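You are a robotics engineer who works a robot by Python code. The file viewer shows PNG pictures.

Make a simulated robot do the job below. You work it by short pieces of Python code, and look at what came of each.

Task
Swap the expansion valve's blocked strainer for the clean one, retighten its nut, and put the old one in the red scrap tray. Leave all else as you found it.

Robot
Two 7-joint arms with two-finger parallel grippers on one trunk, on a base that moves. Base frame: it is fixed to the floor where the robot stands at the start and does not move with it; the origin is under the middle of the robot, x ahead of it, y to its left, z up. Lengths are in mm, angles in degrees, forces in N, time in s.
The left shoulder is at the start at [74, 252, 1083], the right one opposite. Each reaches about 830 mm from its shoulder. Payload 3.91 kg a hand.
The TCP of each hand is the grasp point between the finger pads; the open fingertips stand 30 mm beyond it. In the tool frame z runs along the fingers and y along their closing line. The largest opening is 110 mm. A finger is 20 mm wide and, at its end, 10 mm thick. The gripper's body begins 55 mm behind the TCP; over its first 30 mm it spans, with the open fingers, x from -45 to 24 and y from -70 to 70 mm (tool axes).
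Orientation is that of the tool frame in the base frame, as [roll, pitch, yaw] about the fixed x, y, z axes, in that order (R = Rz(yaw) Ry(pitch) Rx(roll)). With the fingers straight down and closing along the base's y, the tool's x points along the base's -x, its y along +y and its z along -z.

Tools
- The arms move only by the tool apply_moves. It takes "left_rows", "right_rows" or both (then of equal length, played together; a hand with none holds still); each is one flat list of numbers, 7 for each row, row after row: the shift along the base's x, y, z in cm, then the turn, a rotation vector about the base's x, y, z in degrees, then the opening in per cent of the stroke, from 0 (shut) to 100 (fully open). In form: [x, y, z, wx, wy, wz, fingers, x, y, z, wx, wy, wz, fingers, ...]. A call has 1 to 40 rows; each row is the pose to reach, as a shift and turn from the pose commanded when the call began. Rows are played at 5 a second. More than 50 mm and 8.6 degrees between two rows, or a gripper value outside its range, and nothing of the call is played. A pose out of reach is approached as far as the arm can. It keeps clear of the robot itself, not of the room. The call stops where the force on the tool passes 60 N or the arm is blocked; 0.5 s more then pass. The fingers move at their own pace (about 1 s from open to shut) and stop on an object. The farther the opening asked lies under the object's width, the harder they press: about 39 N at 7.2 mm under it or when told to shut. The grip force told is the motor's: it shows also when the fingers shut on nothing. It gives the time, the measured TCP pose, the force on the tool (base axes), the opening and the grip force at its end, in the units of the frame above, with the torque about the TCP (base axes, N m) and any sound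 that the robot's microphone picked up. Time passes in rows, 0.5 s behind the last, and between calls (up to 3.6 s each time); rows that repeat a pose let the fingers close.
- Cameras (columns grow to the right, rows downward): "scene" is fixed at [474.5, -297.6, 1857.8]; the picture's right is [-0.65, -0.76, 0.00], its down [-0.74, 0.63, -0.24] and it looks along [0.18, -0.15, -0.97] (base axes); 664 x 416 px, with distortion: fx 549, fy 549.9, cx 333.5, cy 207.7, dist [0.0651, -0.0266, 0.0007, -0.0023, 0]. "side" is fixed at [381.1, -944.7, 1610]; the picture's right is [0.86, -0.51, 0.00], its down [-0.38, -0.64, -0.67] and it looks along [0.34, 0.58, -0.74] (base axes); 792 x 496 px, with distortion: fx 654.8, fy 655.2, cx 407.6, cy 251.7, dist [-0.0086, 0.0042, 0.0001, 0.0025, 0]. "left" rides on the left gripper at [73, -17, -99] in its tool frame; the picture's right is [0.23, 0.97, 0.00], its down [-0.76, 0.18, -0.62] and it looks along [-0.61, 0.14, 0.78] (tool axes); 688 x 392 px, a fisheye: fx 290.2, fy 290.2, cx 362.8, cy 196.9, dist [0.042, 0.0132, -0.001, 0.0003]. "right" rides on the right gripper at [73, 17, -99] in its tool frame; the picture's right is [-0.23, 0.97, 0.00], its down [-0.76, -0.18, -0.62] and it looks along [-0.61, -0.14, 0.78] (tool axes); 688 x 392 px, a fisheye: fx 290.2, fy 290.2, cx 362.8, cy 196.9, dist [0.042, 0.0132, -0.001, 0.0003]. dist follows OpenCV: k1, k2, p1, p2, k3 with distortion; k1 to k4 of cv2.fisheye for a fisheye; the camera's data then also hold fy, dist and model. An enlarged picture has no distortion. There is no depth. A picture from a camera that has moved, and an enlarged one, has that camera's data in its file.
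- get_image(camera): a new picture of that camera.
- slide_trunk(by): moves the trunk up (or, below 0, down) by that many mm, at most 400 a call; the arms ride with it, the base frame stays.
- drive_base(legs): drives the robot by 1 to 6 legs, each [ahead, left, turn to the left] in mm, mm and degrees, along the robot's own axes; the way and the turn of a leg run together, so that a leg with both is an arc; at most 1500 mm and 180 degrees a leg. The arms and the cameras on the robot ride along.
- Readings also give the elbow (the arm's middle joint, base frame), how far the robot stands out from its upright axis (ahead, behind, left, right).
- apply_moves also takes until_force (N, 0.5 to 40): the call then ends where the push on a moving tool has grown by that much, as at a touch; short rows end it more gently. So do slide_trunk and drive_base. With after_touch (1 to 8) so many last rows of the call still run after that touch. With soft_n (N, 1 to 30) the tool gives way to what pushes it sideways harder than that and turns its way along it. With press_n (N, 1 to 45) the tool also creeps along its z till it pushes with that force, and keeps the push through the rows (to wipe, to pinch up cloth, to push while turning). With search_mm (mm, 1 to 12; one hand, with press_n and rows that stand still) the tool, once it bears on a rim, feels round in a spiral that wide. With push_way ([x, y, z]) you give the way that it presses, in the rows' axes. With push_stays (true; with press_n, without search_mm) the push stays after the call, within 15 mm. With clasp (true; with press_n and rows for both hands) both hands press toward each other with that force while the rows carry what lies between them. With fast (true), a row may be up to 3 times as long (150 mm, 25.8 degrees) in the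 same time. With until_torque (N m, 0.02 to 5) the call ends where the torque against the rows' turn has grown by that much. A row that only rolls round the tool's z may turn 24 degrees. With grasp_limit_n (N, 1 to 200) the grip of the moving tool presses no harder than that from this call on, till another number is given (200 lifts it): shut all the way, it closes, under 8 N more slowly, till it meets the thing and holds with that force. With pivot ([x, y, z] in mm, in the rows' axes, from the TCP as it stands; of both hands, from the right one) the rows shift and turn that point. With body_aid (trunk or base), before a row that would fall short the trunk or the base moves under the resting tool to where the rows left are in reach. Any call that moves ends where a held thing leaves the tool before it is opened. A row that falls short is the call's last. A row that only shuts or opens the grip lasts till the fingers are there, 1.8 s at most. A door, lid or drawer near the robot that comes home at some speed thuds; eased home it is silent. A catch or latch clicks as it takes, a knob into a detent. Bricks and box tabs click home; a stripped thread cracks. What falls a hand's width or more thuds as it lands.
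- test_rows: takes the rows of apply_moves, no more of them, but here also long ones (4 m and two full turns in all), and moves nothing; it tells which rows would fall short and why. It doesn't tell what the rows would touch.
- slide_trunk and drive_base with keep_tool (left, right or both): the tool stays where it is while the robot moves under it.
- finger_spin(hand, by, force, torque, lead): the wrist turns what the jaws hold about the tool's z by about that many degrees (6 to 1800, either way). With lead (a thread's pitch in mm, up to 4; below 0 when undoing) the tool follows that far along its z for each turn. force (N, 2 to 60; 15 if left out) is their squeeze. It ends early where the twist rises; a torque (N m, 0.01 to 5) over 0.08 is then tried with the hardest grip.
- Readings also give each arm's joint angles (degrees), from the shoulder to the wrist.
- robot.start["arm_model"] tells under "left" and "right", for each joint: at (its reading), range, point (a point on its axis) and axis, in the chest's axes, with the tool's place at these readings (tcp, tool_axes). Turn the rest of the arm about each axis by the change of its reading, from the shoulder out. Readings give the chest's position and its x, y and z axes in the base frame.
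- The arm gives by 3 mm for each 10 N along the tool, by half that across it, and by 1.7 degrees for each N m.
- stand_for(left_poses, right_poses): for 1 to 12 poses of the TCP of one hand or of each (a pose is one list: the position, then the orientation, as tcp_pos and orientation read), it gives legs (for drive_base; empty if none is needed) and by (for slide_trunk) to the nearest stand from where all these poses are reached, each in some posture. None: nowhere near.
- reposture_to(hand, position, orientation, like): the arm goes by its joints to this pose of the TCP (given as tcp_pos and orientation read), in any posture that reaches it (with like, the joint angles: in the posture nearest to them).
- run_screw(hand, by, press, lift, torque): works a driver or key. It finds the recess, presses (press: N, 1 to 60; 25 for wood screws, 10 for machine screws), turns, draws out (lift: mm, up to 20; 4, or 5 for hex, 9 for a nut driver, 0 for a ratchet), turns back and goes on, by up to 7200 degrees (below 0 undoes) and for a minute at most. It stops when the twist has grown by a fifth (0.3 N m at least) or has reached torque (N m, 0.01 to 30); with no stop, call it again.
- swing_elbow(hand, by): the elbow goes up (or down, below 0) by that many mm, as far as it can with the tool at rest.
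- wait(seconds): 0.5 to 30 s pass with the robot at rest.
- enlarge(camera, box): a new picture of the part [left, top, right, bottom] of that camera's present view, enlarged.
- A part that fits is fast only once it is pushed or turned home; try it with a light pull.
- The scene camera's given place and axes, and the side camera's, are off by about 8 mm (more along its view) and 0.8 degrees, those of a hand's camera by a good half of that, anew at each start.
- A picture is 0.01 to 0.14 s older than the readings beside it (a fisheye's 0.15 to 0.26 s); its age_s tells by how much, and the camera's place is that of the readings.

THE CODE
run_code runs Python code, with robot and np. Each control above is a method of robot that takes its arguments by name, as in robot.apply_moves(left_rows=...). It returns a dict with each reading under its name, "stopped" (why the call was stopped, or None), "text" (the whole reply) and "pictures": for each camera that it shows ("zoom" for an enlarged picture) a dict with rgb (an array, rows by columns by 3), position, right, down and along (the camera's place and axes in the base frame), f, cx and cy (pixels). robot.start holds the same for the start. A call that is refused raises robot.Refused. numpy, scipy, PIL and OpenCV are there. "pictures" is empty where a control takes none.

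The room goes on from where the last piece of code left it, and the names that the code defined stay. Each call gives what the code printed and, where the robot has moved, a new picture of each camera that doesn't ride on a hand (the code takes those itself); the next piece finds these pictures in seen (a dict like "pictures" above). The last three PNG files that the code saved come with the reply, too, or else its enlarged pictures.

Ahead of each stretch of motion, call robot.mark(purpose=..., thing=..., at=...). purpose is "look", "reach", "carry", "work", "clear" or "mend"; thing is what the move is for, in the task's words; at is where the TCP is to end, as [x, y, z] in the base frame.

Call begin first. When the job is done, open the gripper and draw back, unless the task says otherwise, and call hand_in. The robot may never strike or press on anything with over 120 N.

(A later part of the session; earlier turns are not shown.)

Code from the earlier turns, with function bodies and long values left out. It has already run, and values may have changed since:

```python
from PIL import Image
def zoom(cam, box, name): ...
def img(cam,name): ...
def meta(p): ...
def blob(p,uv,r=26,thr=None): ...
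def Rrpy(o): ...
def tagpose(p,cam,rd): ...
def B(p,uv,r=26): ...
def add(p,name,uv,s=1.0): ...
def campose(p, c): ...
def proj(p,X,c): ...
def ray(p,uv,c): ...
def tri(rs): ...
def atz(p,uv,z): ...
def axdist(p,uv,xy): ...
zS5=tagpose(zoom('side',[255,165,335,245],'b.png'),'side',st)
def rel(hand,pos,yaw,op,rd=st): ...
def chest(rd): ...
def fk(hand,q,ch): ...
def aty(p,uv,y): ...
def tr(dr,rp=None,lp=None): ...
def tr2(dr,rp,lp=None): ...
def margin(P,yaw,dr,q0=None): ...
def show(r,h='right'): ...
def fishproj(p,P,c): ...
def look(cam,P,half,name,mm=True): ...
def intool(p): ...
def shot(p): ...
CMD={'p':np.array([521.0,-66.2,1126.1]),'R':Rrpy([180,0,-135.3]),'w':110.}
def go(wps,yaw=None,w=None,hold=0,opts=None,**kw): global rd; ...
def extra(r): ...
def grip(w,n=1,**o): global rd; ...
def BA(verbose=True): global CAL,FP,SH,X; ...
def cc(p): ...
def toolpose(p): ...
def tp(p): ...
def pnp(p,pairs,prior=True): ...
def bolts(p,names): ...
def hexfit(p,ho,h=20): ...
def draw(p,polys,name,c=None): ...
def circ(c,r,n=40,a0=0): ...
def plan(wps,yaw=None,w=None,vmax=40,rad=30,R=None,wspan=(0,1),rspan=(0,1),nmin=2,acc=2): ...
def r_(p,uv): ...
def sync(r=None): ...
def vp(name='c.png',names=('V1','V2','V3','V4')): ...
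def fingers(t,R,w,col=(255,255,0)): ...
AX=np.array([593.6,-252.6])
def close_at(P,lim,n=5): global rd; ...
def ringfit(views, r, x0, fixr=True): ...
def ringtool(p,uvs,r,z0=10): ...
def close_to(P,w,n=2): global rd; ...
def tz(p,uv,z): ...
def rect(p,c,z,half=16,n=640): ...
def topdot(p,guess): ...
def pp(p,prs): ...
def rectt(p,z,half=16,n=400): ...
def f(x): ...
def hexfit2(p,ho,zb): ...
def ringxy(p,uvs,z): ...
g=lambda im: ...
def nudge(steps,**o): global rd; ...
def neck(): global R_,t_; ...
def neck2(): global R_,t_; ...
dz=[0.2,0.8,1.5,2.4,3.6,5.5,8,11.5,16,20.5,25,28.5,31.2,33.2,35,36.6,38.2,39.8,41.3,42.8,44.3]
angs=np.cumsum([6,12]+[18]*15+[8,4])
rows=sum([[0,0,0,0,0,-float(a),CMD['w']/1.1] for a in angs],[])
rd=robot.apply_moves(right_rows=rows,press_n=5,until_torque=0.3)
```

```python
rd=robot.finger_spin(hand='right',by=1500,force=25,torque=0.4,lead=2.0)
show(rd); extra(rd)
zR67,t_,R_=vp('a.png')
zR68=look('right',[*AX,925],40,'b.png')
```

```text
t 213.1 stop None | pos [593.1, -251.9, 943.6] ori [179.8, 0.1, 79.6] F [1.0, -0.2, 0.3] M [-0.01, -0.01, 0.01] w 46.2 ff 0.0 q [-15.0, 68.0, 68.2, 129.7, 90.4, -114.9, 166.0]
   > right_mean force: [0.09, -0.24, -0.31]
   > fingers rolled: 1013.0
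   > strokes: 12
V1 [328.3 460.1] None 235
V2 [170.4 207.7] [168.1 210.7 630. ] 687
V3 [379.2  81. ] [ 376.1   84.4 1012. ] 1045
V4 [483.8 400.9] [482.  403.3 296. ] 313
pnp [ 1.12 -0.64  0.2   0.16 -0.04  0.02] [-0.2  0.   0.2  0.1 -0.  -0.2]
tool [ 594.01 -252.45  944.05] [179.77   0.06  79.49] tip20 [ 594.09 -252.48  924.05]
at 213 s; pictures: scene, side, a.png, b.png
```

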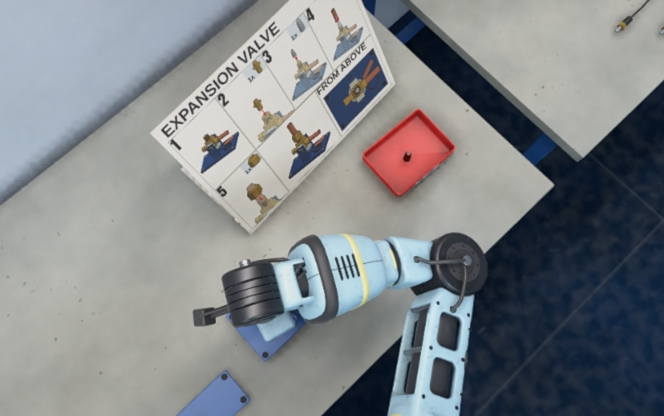

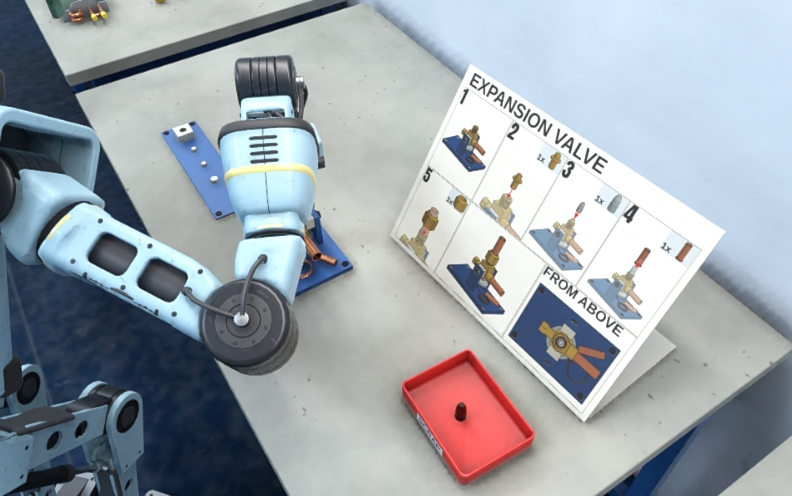

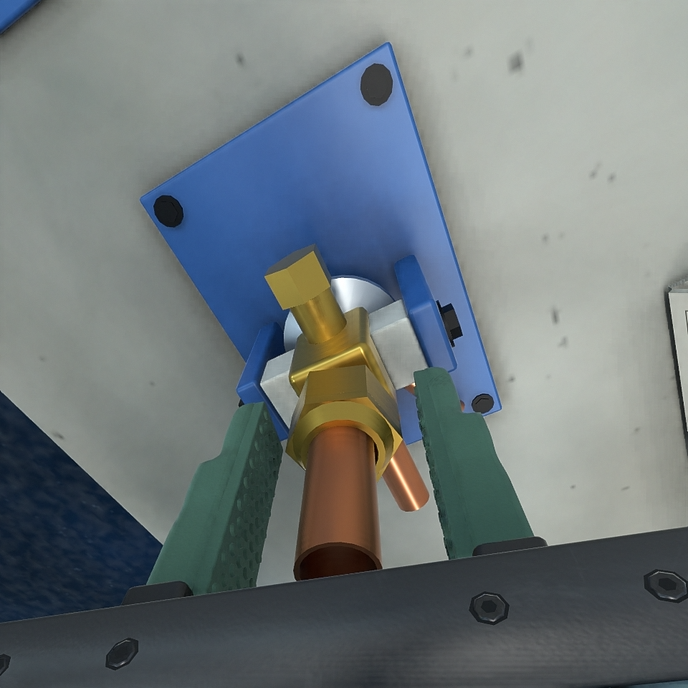

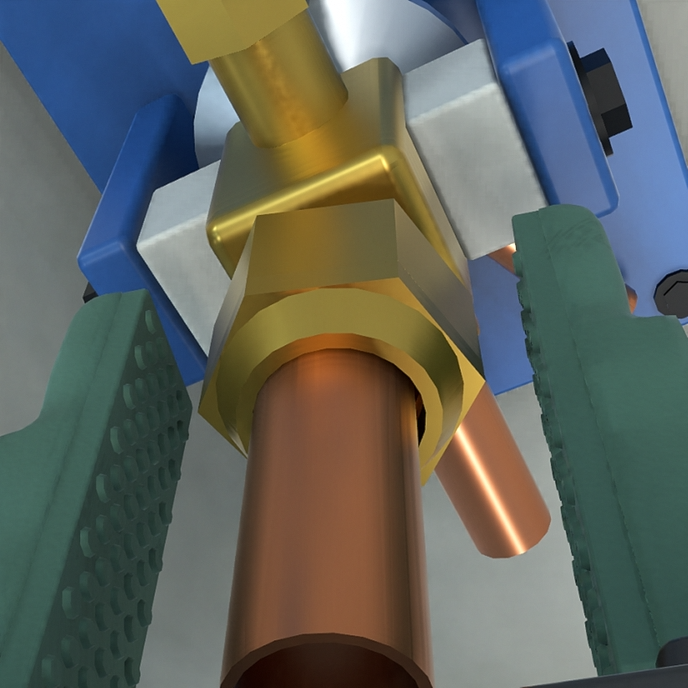

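```python
print(rd['text'][-500:]); print(rd['right_elbow'])
ho4=[((393,199),0,0),((399,277),0,1),((257,215),-1,0),((245,294),-1,1),((198,410),-2,1),((485,380),1,1),((470,293),1,0)]
hx=hexfit(zR68,ho4)
print('bottom z',t_[2]-hx[2],'corner yaw',(79.5-hx[3])%60, 'centre',t_+R_@hx[:3])
print('orig',947.49-0.3-37.32)
for zb in (32,33,34): x=hexfit2(zR68,ho4,zb); print(t_+R_@[x[0],x[1],zb])
```

```text
: [0.09, -0.24, -0.31]
right_moment: [-0.01, -0.01, 0.01]
right_grip_width: 46.2
right_finger_force: 0.0
right_joint angles: [-15.0, 68.0, 68.2, 129.7, 90.4, -114.9, 166.0]
right_elbow: [450.2, -494.4, 1002.9]
trunk travel left (down, up): [-346.0, 168.0]
robot x, y, heading: [43.2, -94.0, 44.8]
stands out: [483.0, 307.0, 329.0, 638.0]
chest position: [81.3, -56.2, 1091.3]
chest axes: [[0.6084, 0.6033, -0.5156], [-0.7041, 0.7101, 0.0], [0.3661, 0.3631, 0.8568]]
fingers rolled: 1013.0
strokes: 12
[450.2, -494.4, 1002.9]
hex in tool x,y,zbottom,ang,h [-0.39 -0.24 32.92 34.87 20.17] [ 0.7 -1.  -1.2 -0.1  0.7 -0.6 -0.3  0.5  0.3  0.2 -1.  -0.3  1.   1.4]
bottom z 911.1227451469094 corner yaw 44.630713322443995 centre [ 593.82168793 -252.84600602  911.12244596]
orig 909.87
32 x,y,r,ang,h [ 0.14 -0.11 17.2  34.87 20.03] 1.4
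[ 594.04606821 -252.34890259  912.04741353]
33 x,y,r,ang,h [-0.44 -0.26 17.33 34.87 20.19] 1.4
[ 593.8034888  -252.88632534  911.04742344]
34 x,y,r,ang,h [-1.01 -0.4  17.46 34.87 20.34] 1.4
[ 593.56090943 -253.42374797  910.04743336]
at 213 s; pictures: none, as the robot has not moved
```

```python
back=np.cumsum([8,16]+[22]*10+[14,7]); back=back*(264.9/back[-1])
rows=sum([[-0.02,0,-0.05*a/back[-1],0,0,float(a),41/1.1] for a in back],[])
rows+=[-0.02,0,-0.05,0,0,float(back[-1]),36/1.1]+[-0.02,0,-0.05,0,0,float(back[-1]),24.3/1.1]*2
t=robot.test_rows(right_rows=rows)['text']; print(t); assert t.startswith('every')
rd=robot.apply_moves(right_rows=[float(x) for x in rows]); show(rd); extra(rd); CMD['w']=24.3
if 29<rd['right_grip_width']<30.8:
    angs=np.cumsum([3]+[6]*39)
    rows=sum([[0,0,-0.2*a/360,0,0,-float(a),CMD['w']/1.1] for a in angs],[])
    t=robot.test_rows(right_rows=rows)['text']; print(t); assert t.startswith('every')
    rd=robot.apply_moves(right_rows=[float(x) for x in rows],until_torque=0.3); show(rd); extra(rd)
zR69,t_,R_=vp('a.png')
zR70=look('right',[*AX,925],40,'b.png')
```

```text
every row is in reach
t 217.7 stop None | pos [592.2, -252.5, 942.2] ori [179.9, 0.3, -15.2] F [0.5, -1.3, 0.3] M [0.0, -0.03, 0.02] w 29.6 ff 23.0 q [-28.4, 69.3, 77.3, 129.7, 92.5, -109.2, -99.3]
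   > right_mean force: [0.0, -0.17, -0.02]
   > right joints allow a turn about the tool's z of: [270.0, -70.0]
every row is in reach
t 223.3 stop stopped in row 23 (right hand): the torque grew by the amount asked; the commanded pose is now the measured one | pos [594.8, -251.4, 941.6] ori [179.9, 0.1, -144.8] F [0.0, 1.3, -0.1] M [0.0, 0.02, -0.16] w 29.6 ff 23.8 q [-29.1, 69.4, 77.7, 129.5, 92.2, -108.5, 29.9]
   > right joints allow a turn about the tool's z of: [140.0, -200.0]
   > stopped in row 23 (right hand): the torque grew by the amount asked; the commanded pose is now the measured one
V1 [213.1 139.6] [213.3 138.6 849. ] 864
V2 [533.2 276.4] [532.6 275.9 522. ] 524
V3 [438.1 436.2] [ 428.2  440.1 3136. ] 256
V4 [182.2 354. ] [182.4 352.8 337. ] 377
pnp [ 0.13  0.37 -0.47 -0.05  0.02 -0.09] [ 0.1  0.2  0.1 -0.1 -0.3 -0. ]
tool [ 593.97 -252.08  941.73] [ 179.97    0.34 -144.86] tip20 [ 594.07 -252.    921.73]
at 223 s; pictures: scene, side, a.png, b.png
```

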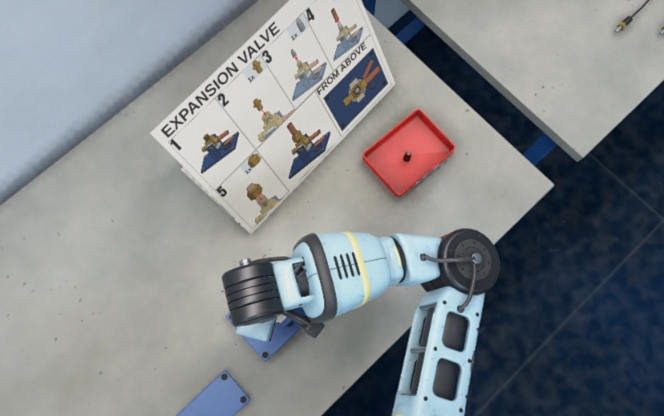

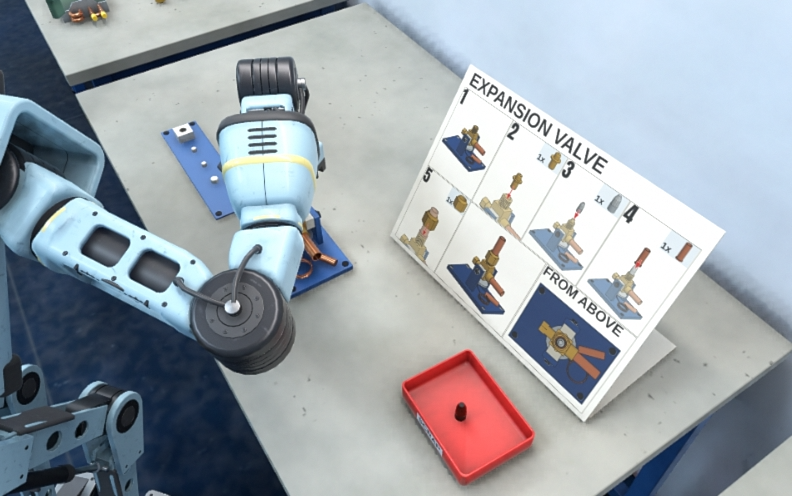

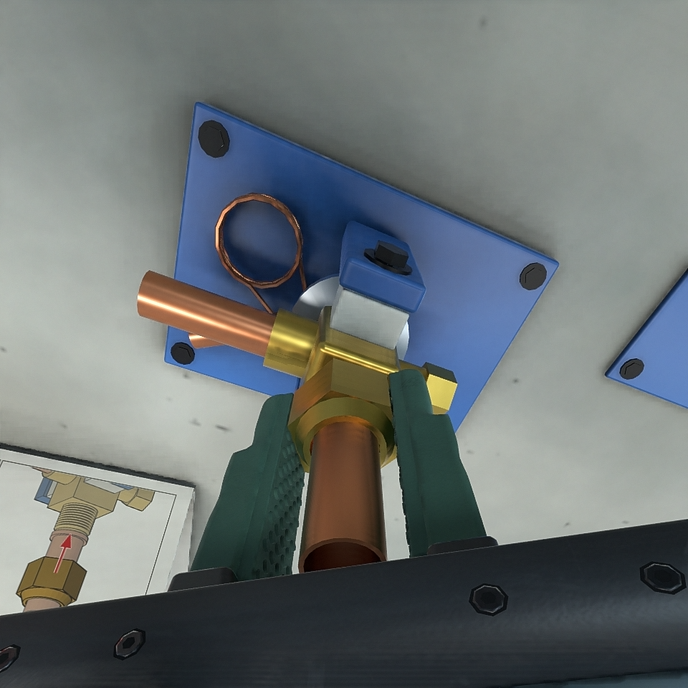

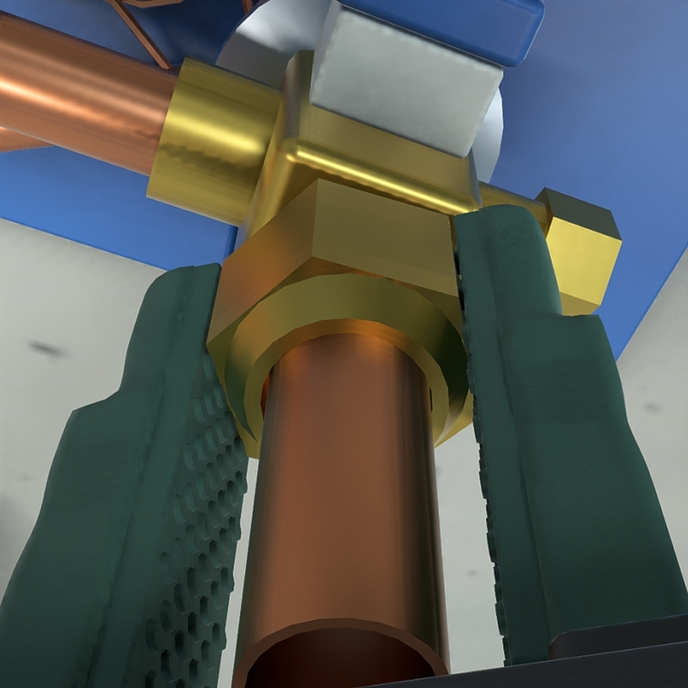

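```python
hx=hexfit(zR70,[((317,179),0,0),((311,256),0,1),((224,259),-1,0),((206,345),-1,1),((449,215),1,0)])
for zb in (31,32): x=hexfit2(zR70,[((317,179),0,0),((311,256),0,1),((224,259),-1,0),((206,345),-1,1),((449,215),1,0)],zb); print(t_+R_@[x[0],x[1],zb])
angs=np.cumsum([0.5,1]+[1.5]*26)
CMD['w']=21.0
rows=sum([[0,0,-0.2*a/360,0,0,-float(a),CMD['w']/1.1] for a in angs],[])
rd=robot.apply_moves(right_rows=[float(x) for x in rows],until_torque=0.85); show(rd); extra(rd)
zR71,t_,R_=vp('a.png')
zR72=look('right',[*AX,925],40,'b.png')
```

```text
hex in tool x,y,zbottom,ang,h [ 0.88 -0.06 30.51 -0.25 20.32] [ 1.  -1.6  0.2  0.1 -0.1  1.4 -0.1 -0.1 -1.1  0.3]
31 x,y,r,ang,h [ 0.6  -0.14 17.39 -0.25 20.4 ] 1.6
[ 593.70398128 -252.4121878   910.72348992]
32 x,y,r,ang,h [ 0.03 -0.28 17.52 -0.25 20.56] 1.6
[ 594.26054959 -252.19792727  909.72683979]
t 225.1 stop stopped in row 7 (right hand): the torque grew by the amount asked; the commanded pose is now the measured one | pos [594.7, -251.6, 941.6] ori [179.9, 0.3, -149.6] F [-0.9, -0.1, 0.5] M [-0.03, -0.02, 0.02] w 29.5 ff 38.3 q [-28.8, 69.3, 77.5, 129.7, 92.1, -108.7, 34.9]
   > right joints allow a turn about the tool's z of: [130.0, -200.0]
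   > stopped in row 7 (right hand): the torque grew by the amount asked; the commanded pose is now the measured one
V1 [202.2 156. ] [204.2 154.1 799. ] 810
V2 [532.1 261. ] [531.9 258.8 550. ] 551
V3 [448.8 428.9] [ 433.1  434.  2320. ] 260
V4 [190.9 366.6] [192.8 363.9 309. ] 349
pnp [-0.07  1.1  -1.39 -0.13 -0.07 -0.05] [ 0.2  0.2  0.1 -0.1 -0.4  0. ]
tool [ 593.68 -252.07  941.68] [-179.9     0.44 -149.76] tip20 [ 593.83 -252.02  921.68]
at 225 s; pictures: scene, side, a.png, b.png
```

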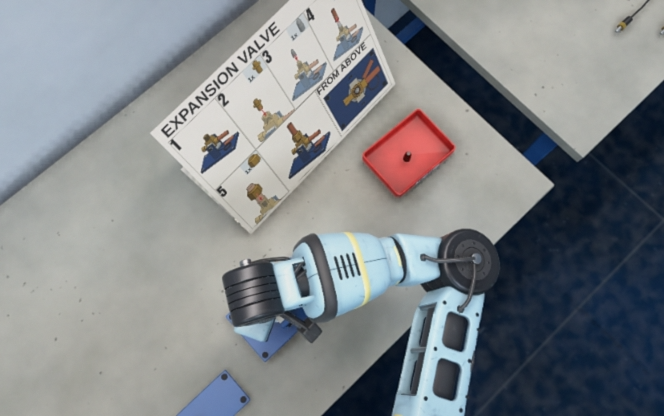

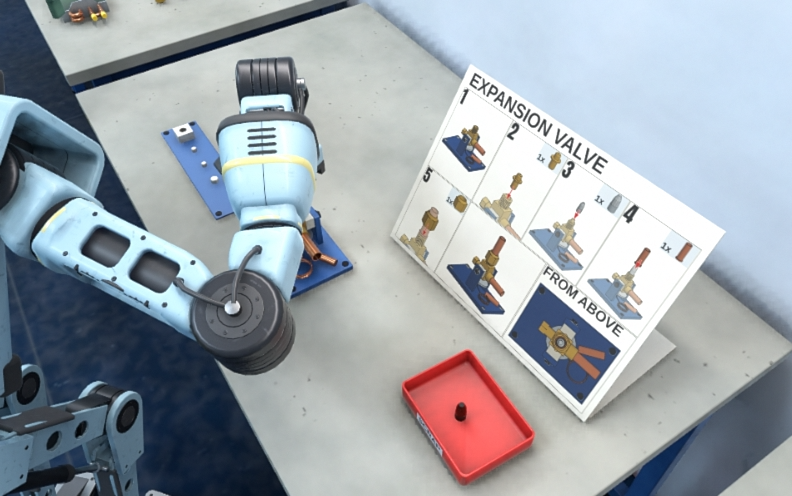

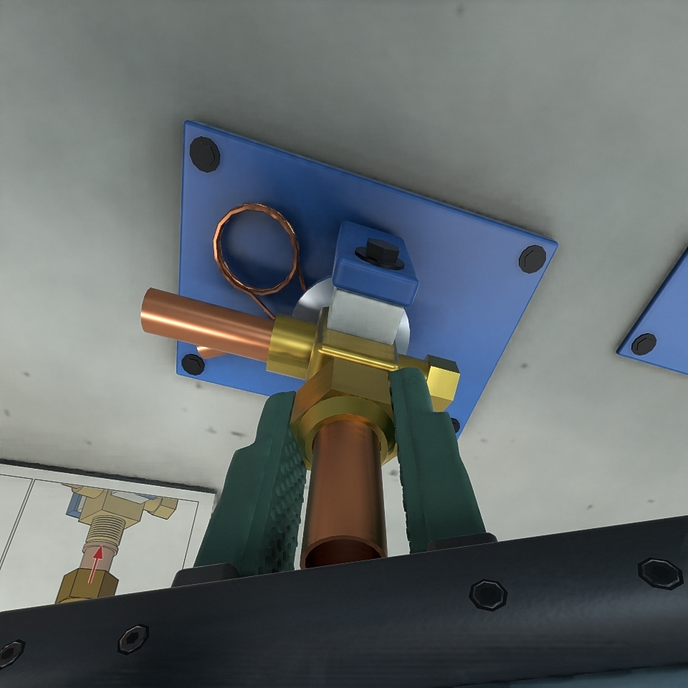

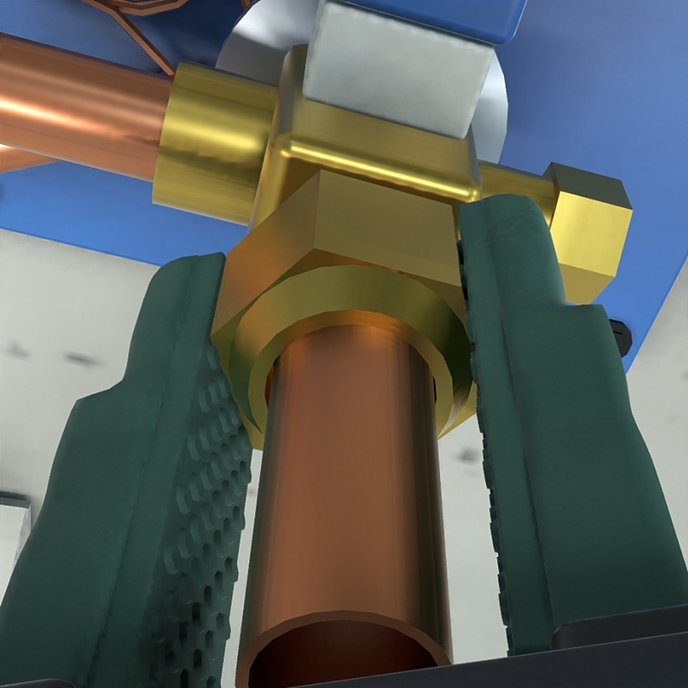

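```python
CMD.update(p=np.array([593.8,-252.1,941.7]),R=Rrpy(rd['right_orientation']))
robot.mark(purpose='clear',thing="the expansion valve's nut",at=[520,-140,1110])
grip(46)
go([[593.8,-252.1,1075],[520,-140,1110]],w=110,rad=55,wspan=(0.15,0.9),vmax=36)
print(rd['right_elbow'])
zR73,t_,R_=vp('t5.png')
zR74=look('right',[*AX,935],60,'a.png')
zS24=tagpose(zoom('side',[255,165,335,245],'b.png'),'side',rd)
zC4=tagpose(zoom('scene',[222,270,332,350],'c.png'),'scene',rd)
```

```text
t 225.7 stop None | pos [594.8, -251.6, 941.6] ori [179.9, 0.3, -149.6] F [-0.5, 0.2, -0.2] M [0.01, -0.01, 0.02] w 45.7 ff 0.1 q [-28.8, 69.3, 77.5, 129.7, 92.1, -108.7, 34.9]
   > right_mean force: [0.06, 0.01, -0.19]
   > right joints allow a turn about the tool's z of: [130.0, -200.0]
Traceback (most recent call last):
  File "code79", line 5, in <module>
    go([[593.8,-252.1,1075],[520,-140,1110]],w=110,rad=55,wspan=(0.15,0.9),vmax=36)
    ~~^^^^^^^^^^^^^^^^^^^^^^^^^^^^^^^^^^^^^^^^^^^^^^^^^^^^^^^^^^^^^^^^^^^^^^^^^^^^^
  File "code19", line 32, in go
    if not t.startswith('every'): raise RuntimeError(t)
                                  ^^^^^^^^^^^^^^^^^^^^^
RuntimeError: right hand would fall short: row 5, 6, 7, 8, 9, 10 (row 5: joint 1, 6 at its end (1 is at the shoulder); short by 21.0 mm and 0.0 degrees; another posture of the arm reaches the last pose; with body_aid the robot looks for a place from which the rows are in reach)
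at 226 s; pictures: scene, side
```

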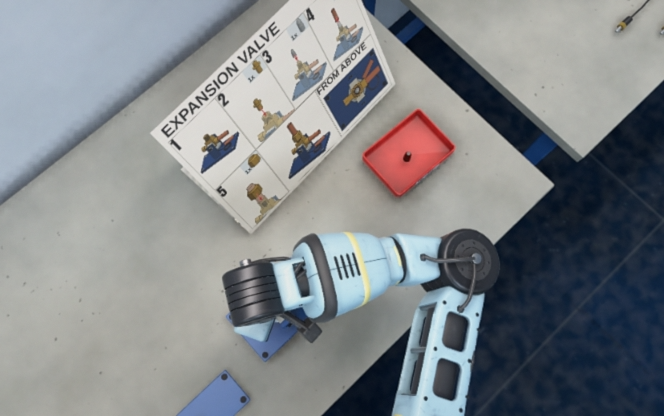

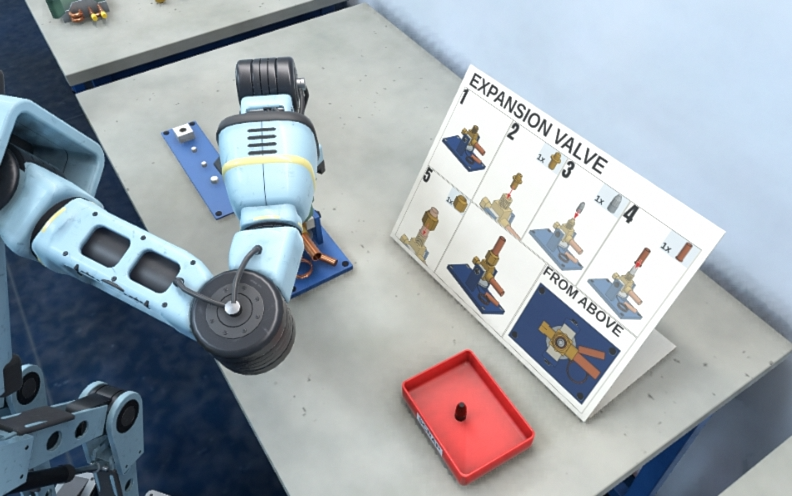

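```python
for end in ([490,-300,1035],[500,-330,1035],[500,-300,1030],[510,-270,1028]):
    wps=[[593.8,-252.1,end[2]],end]
    rows,*_=plan(wps,w=110,rad=22,wspan=(0.15,0.9),vmax=30)
    t=robot.test_rows(right_rows=rows)['text']; print(end,t[:120])
    if t.startswith('every'): break
else: raise SystemExit
robot.mark(purpose='clear',thing="the expansion valve's nut",at=end)
go(wps,w=110,rad=22,wspan=(0.15,0.9),vmax=30)
print(rd['right_elbow'])
zS24=tagpose(zoom('side',[255,165,335,245],'b.png'),'side',rd)
zC4=tagpose(zoom('scene',[222,270,332,350],'c.png'),'scene',rd)
Image.fromarray(np.hstack([zS5['rgb'][:,180:600],zS24['rgb'][:,180:600]])).save('a.png')
```

```text
[490, -300, 1035] every row is in reach
t 227.8 stop None | pos [490.4, -299.0, 1034.3] ori [-179.8, 0.2, -149.7] F [-0.4, 0.3, -0.5] M [0.0, 0.0, -0.02] w 110.1 ff 0.0 q [-52.3, 57.5, 121.6, 141.0, 118.1, -115.3, 38.3]
   > right joints allow a turn about the tool's z of: [140.0, -210.0]
   cmd [ 490. -300. 1035.] rows 9
[368.8, -543.6, 1082.6]
at 228 s; pictures: scene, side, b.png, c.png, a.png
```

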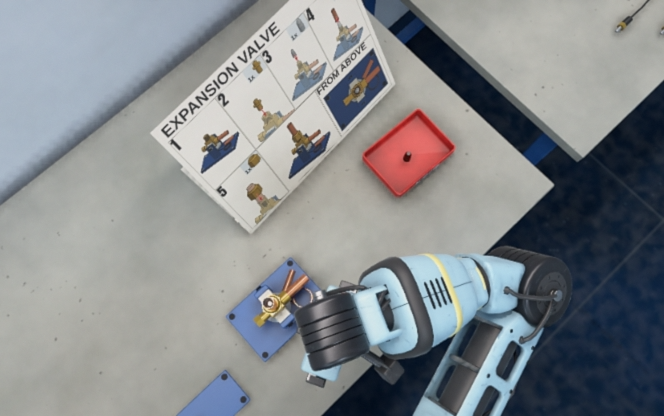

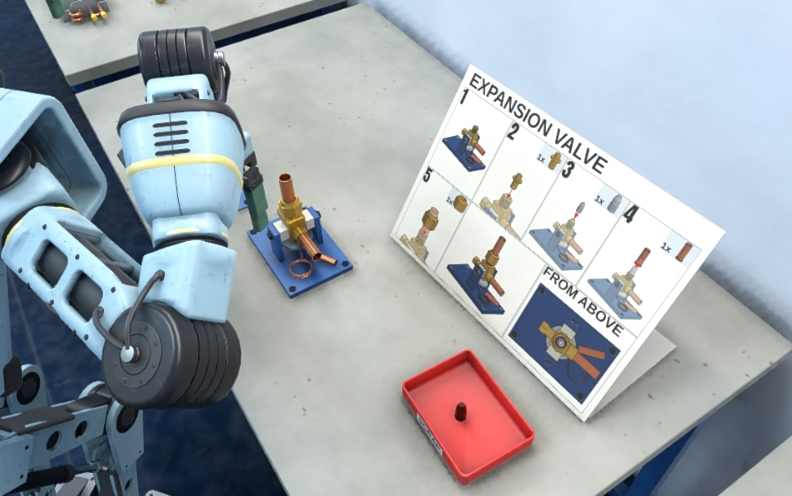

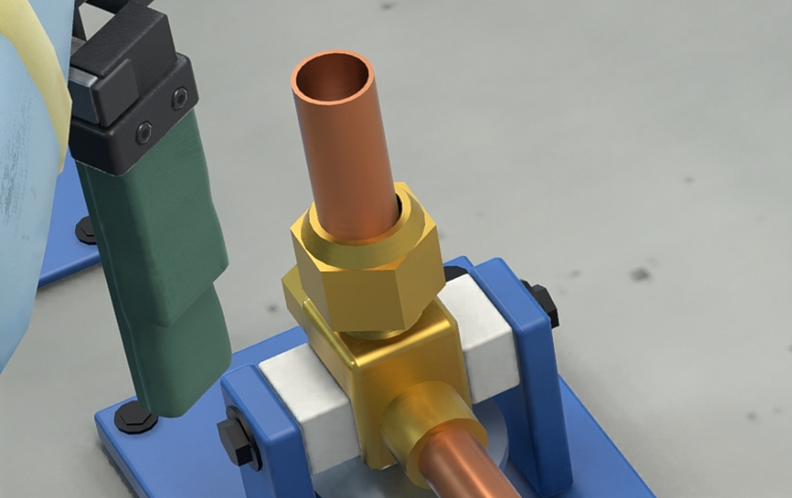

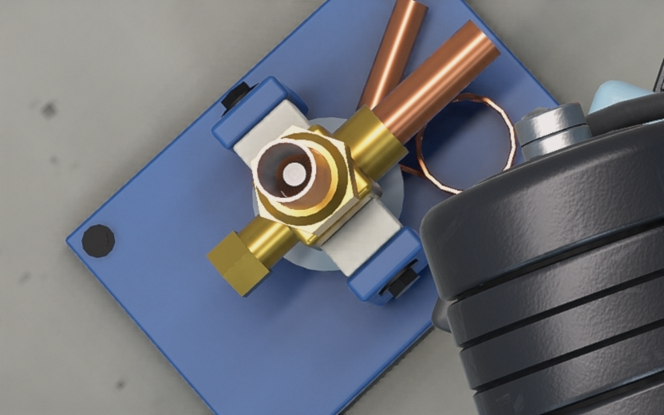

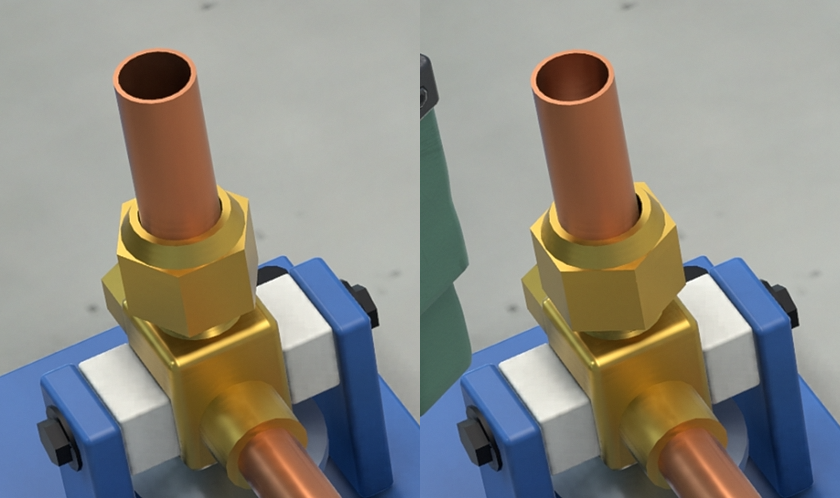

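Request:
hand_in()

```text
Handed in.
```

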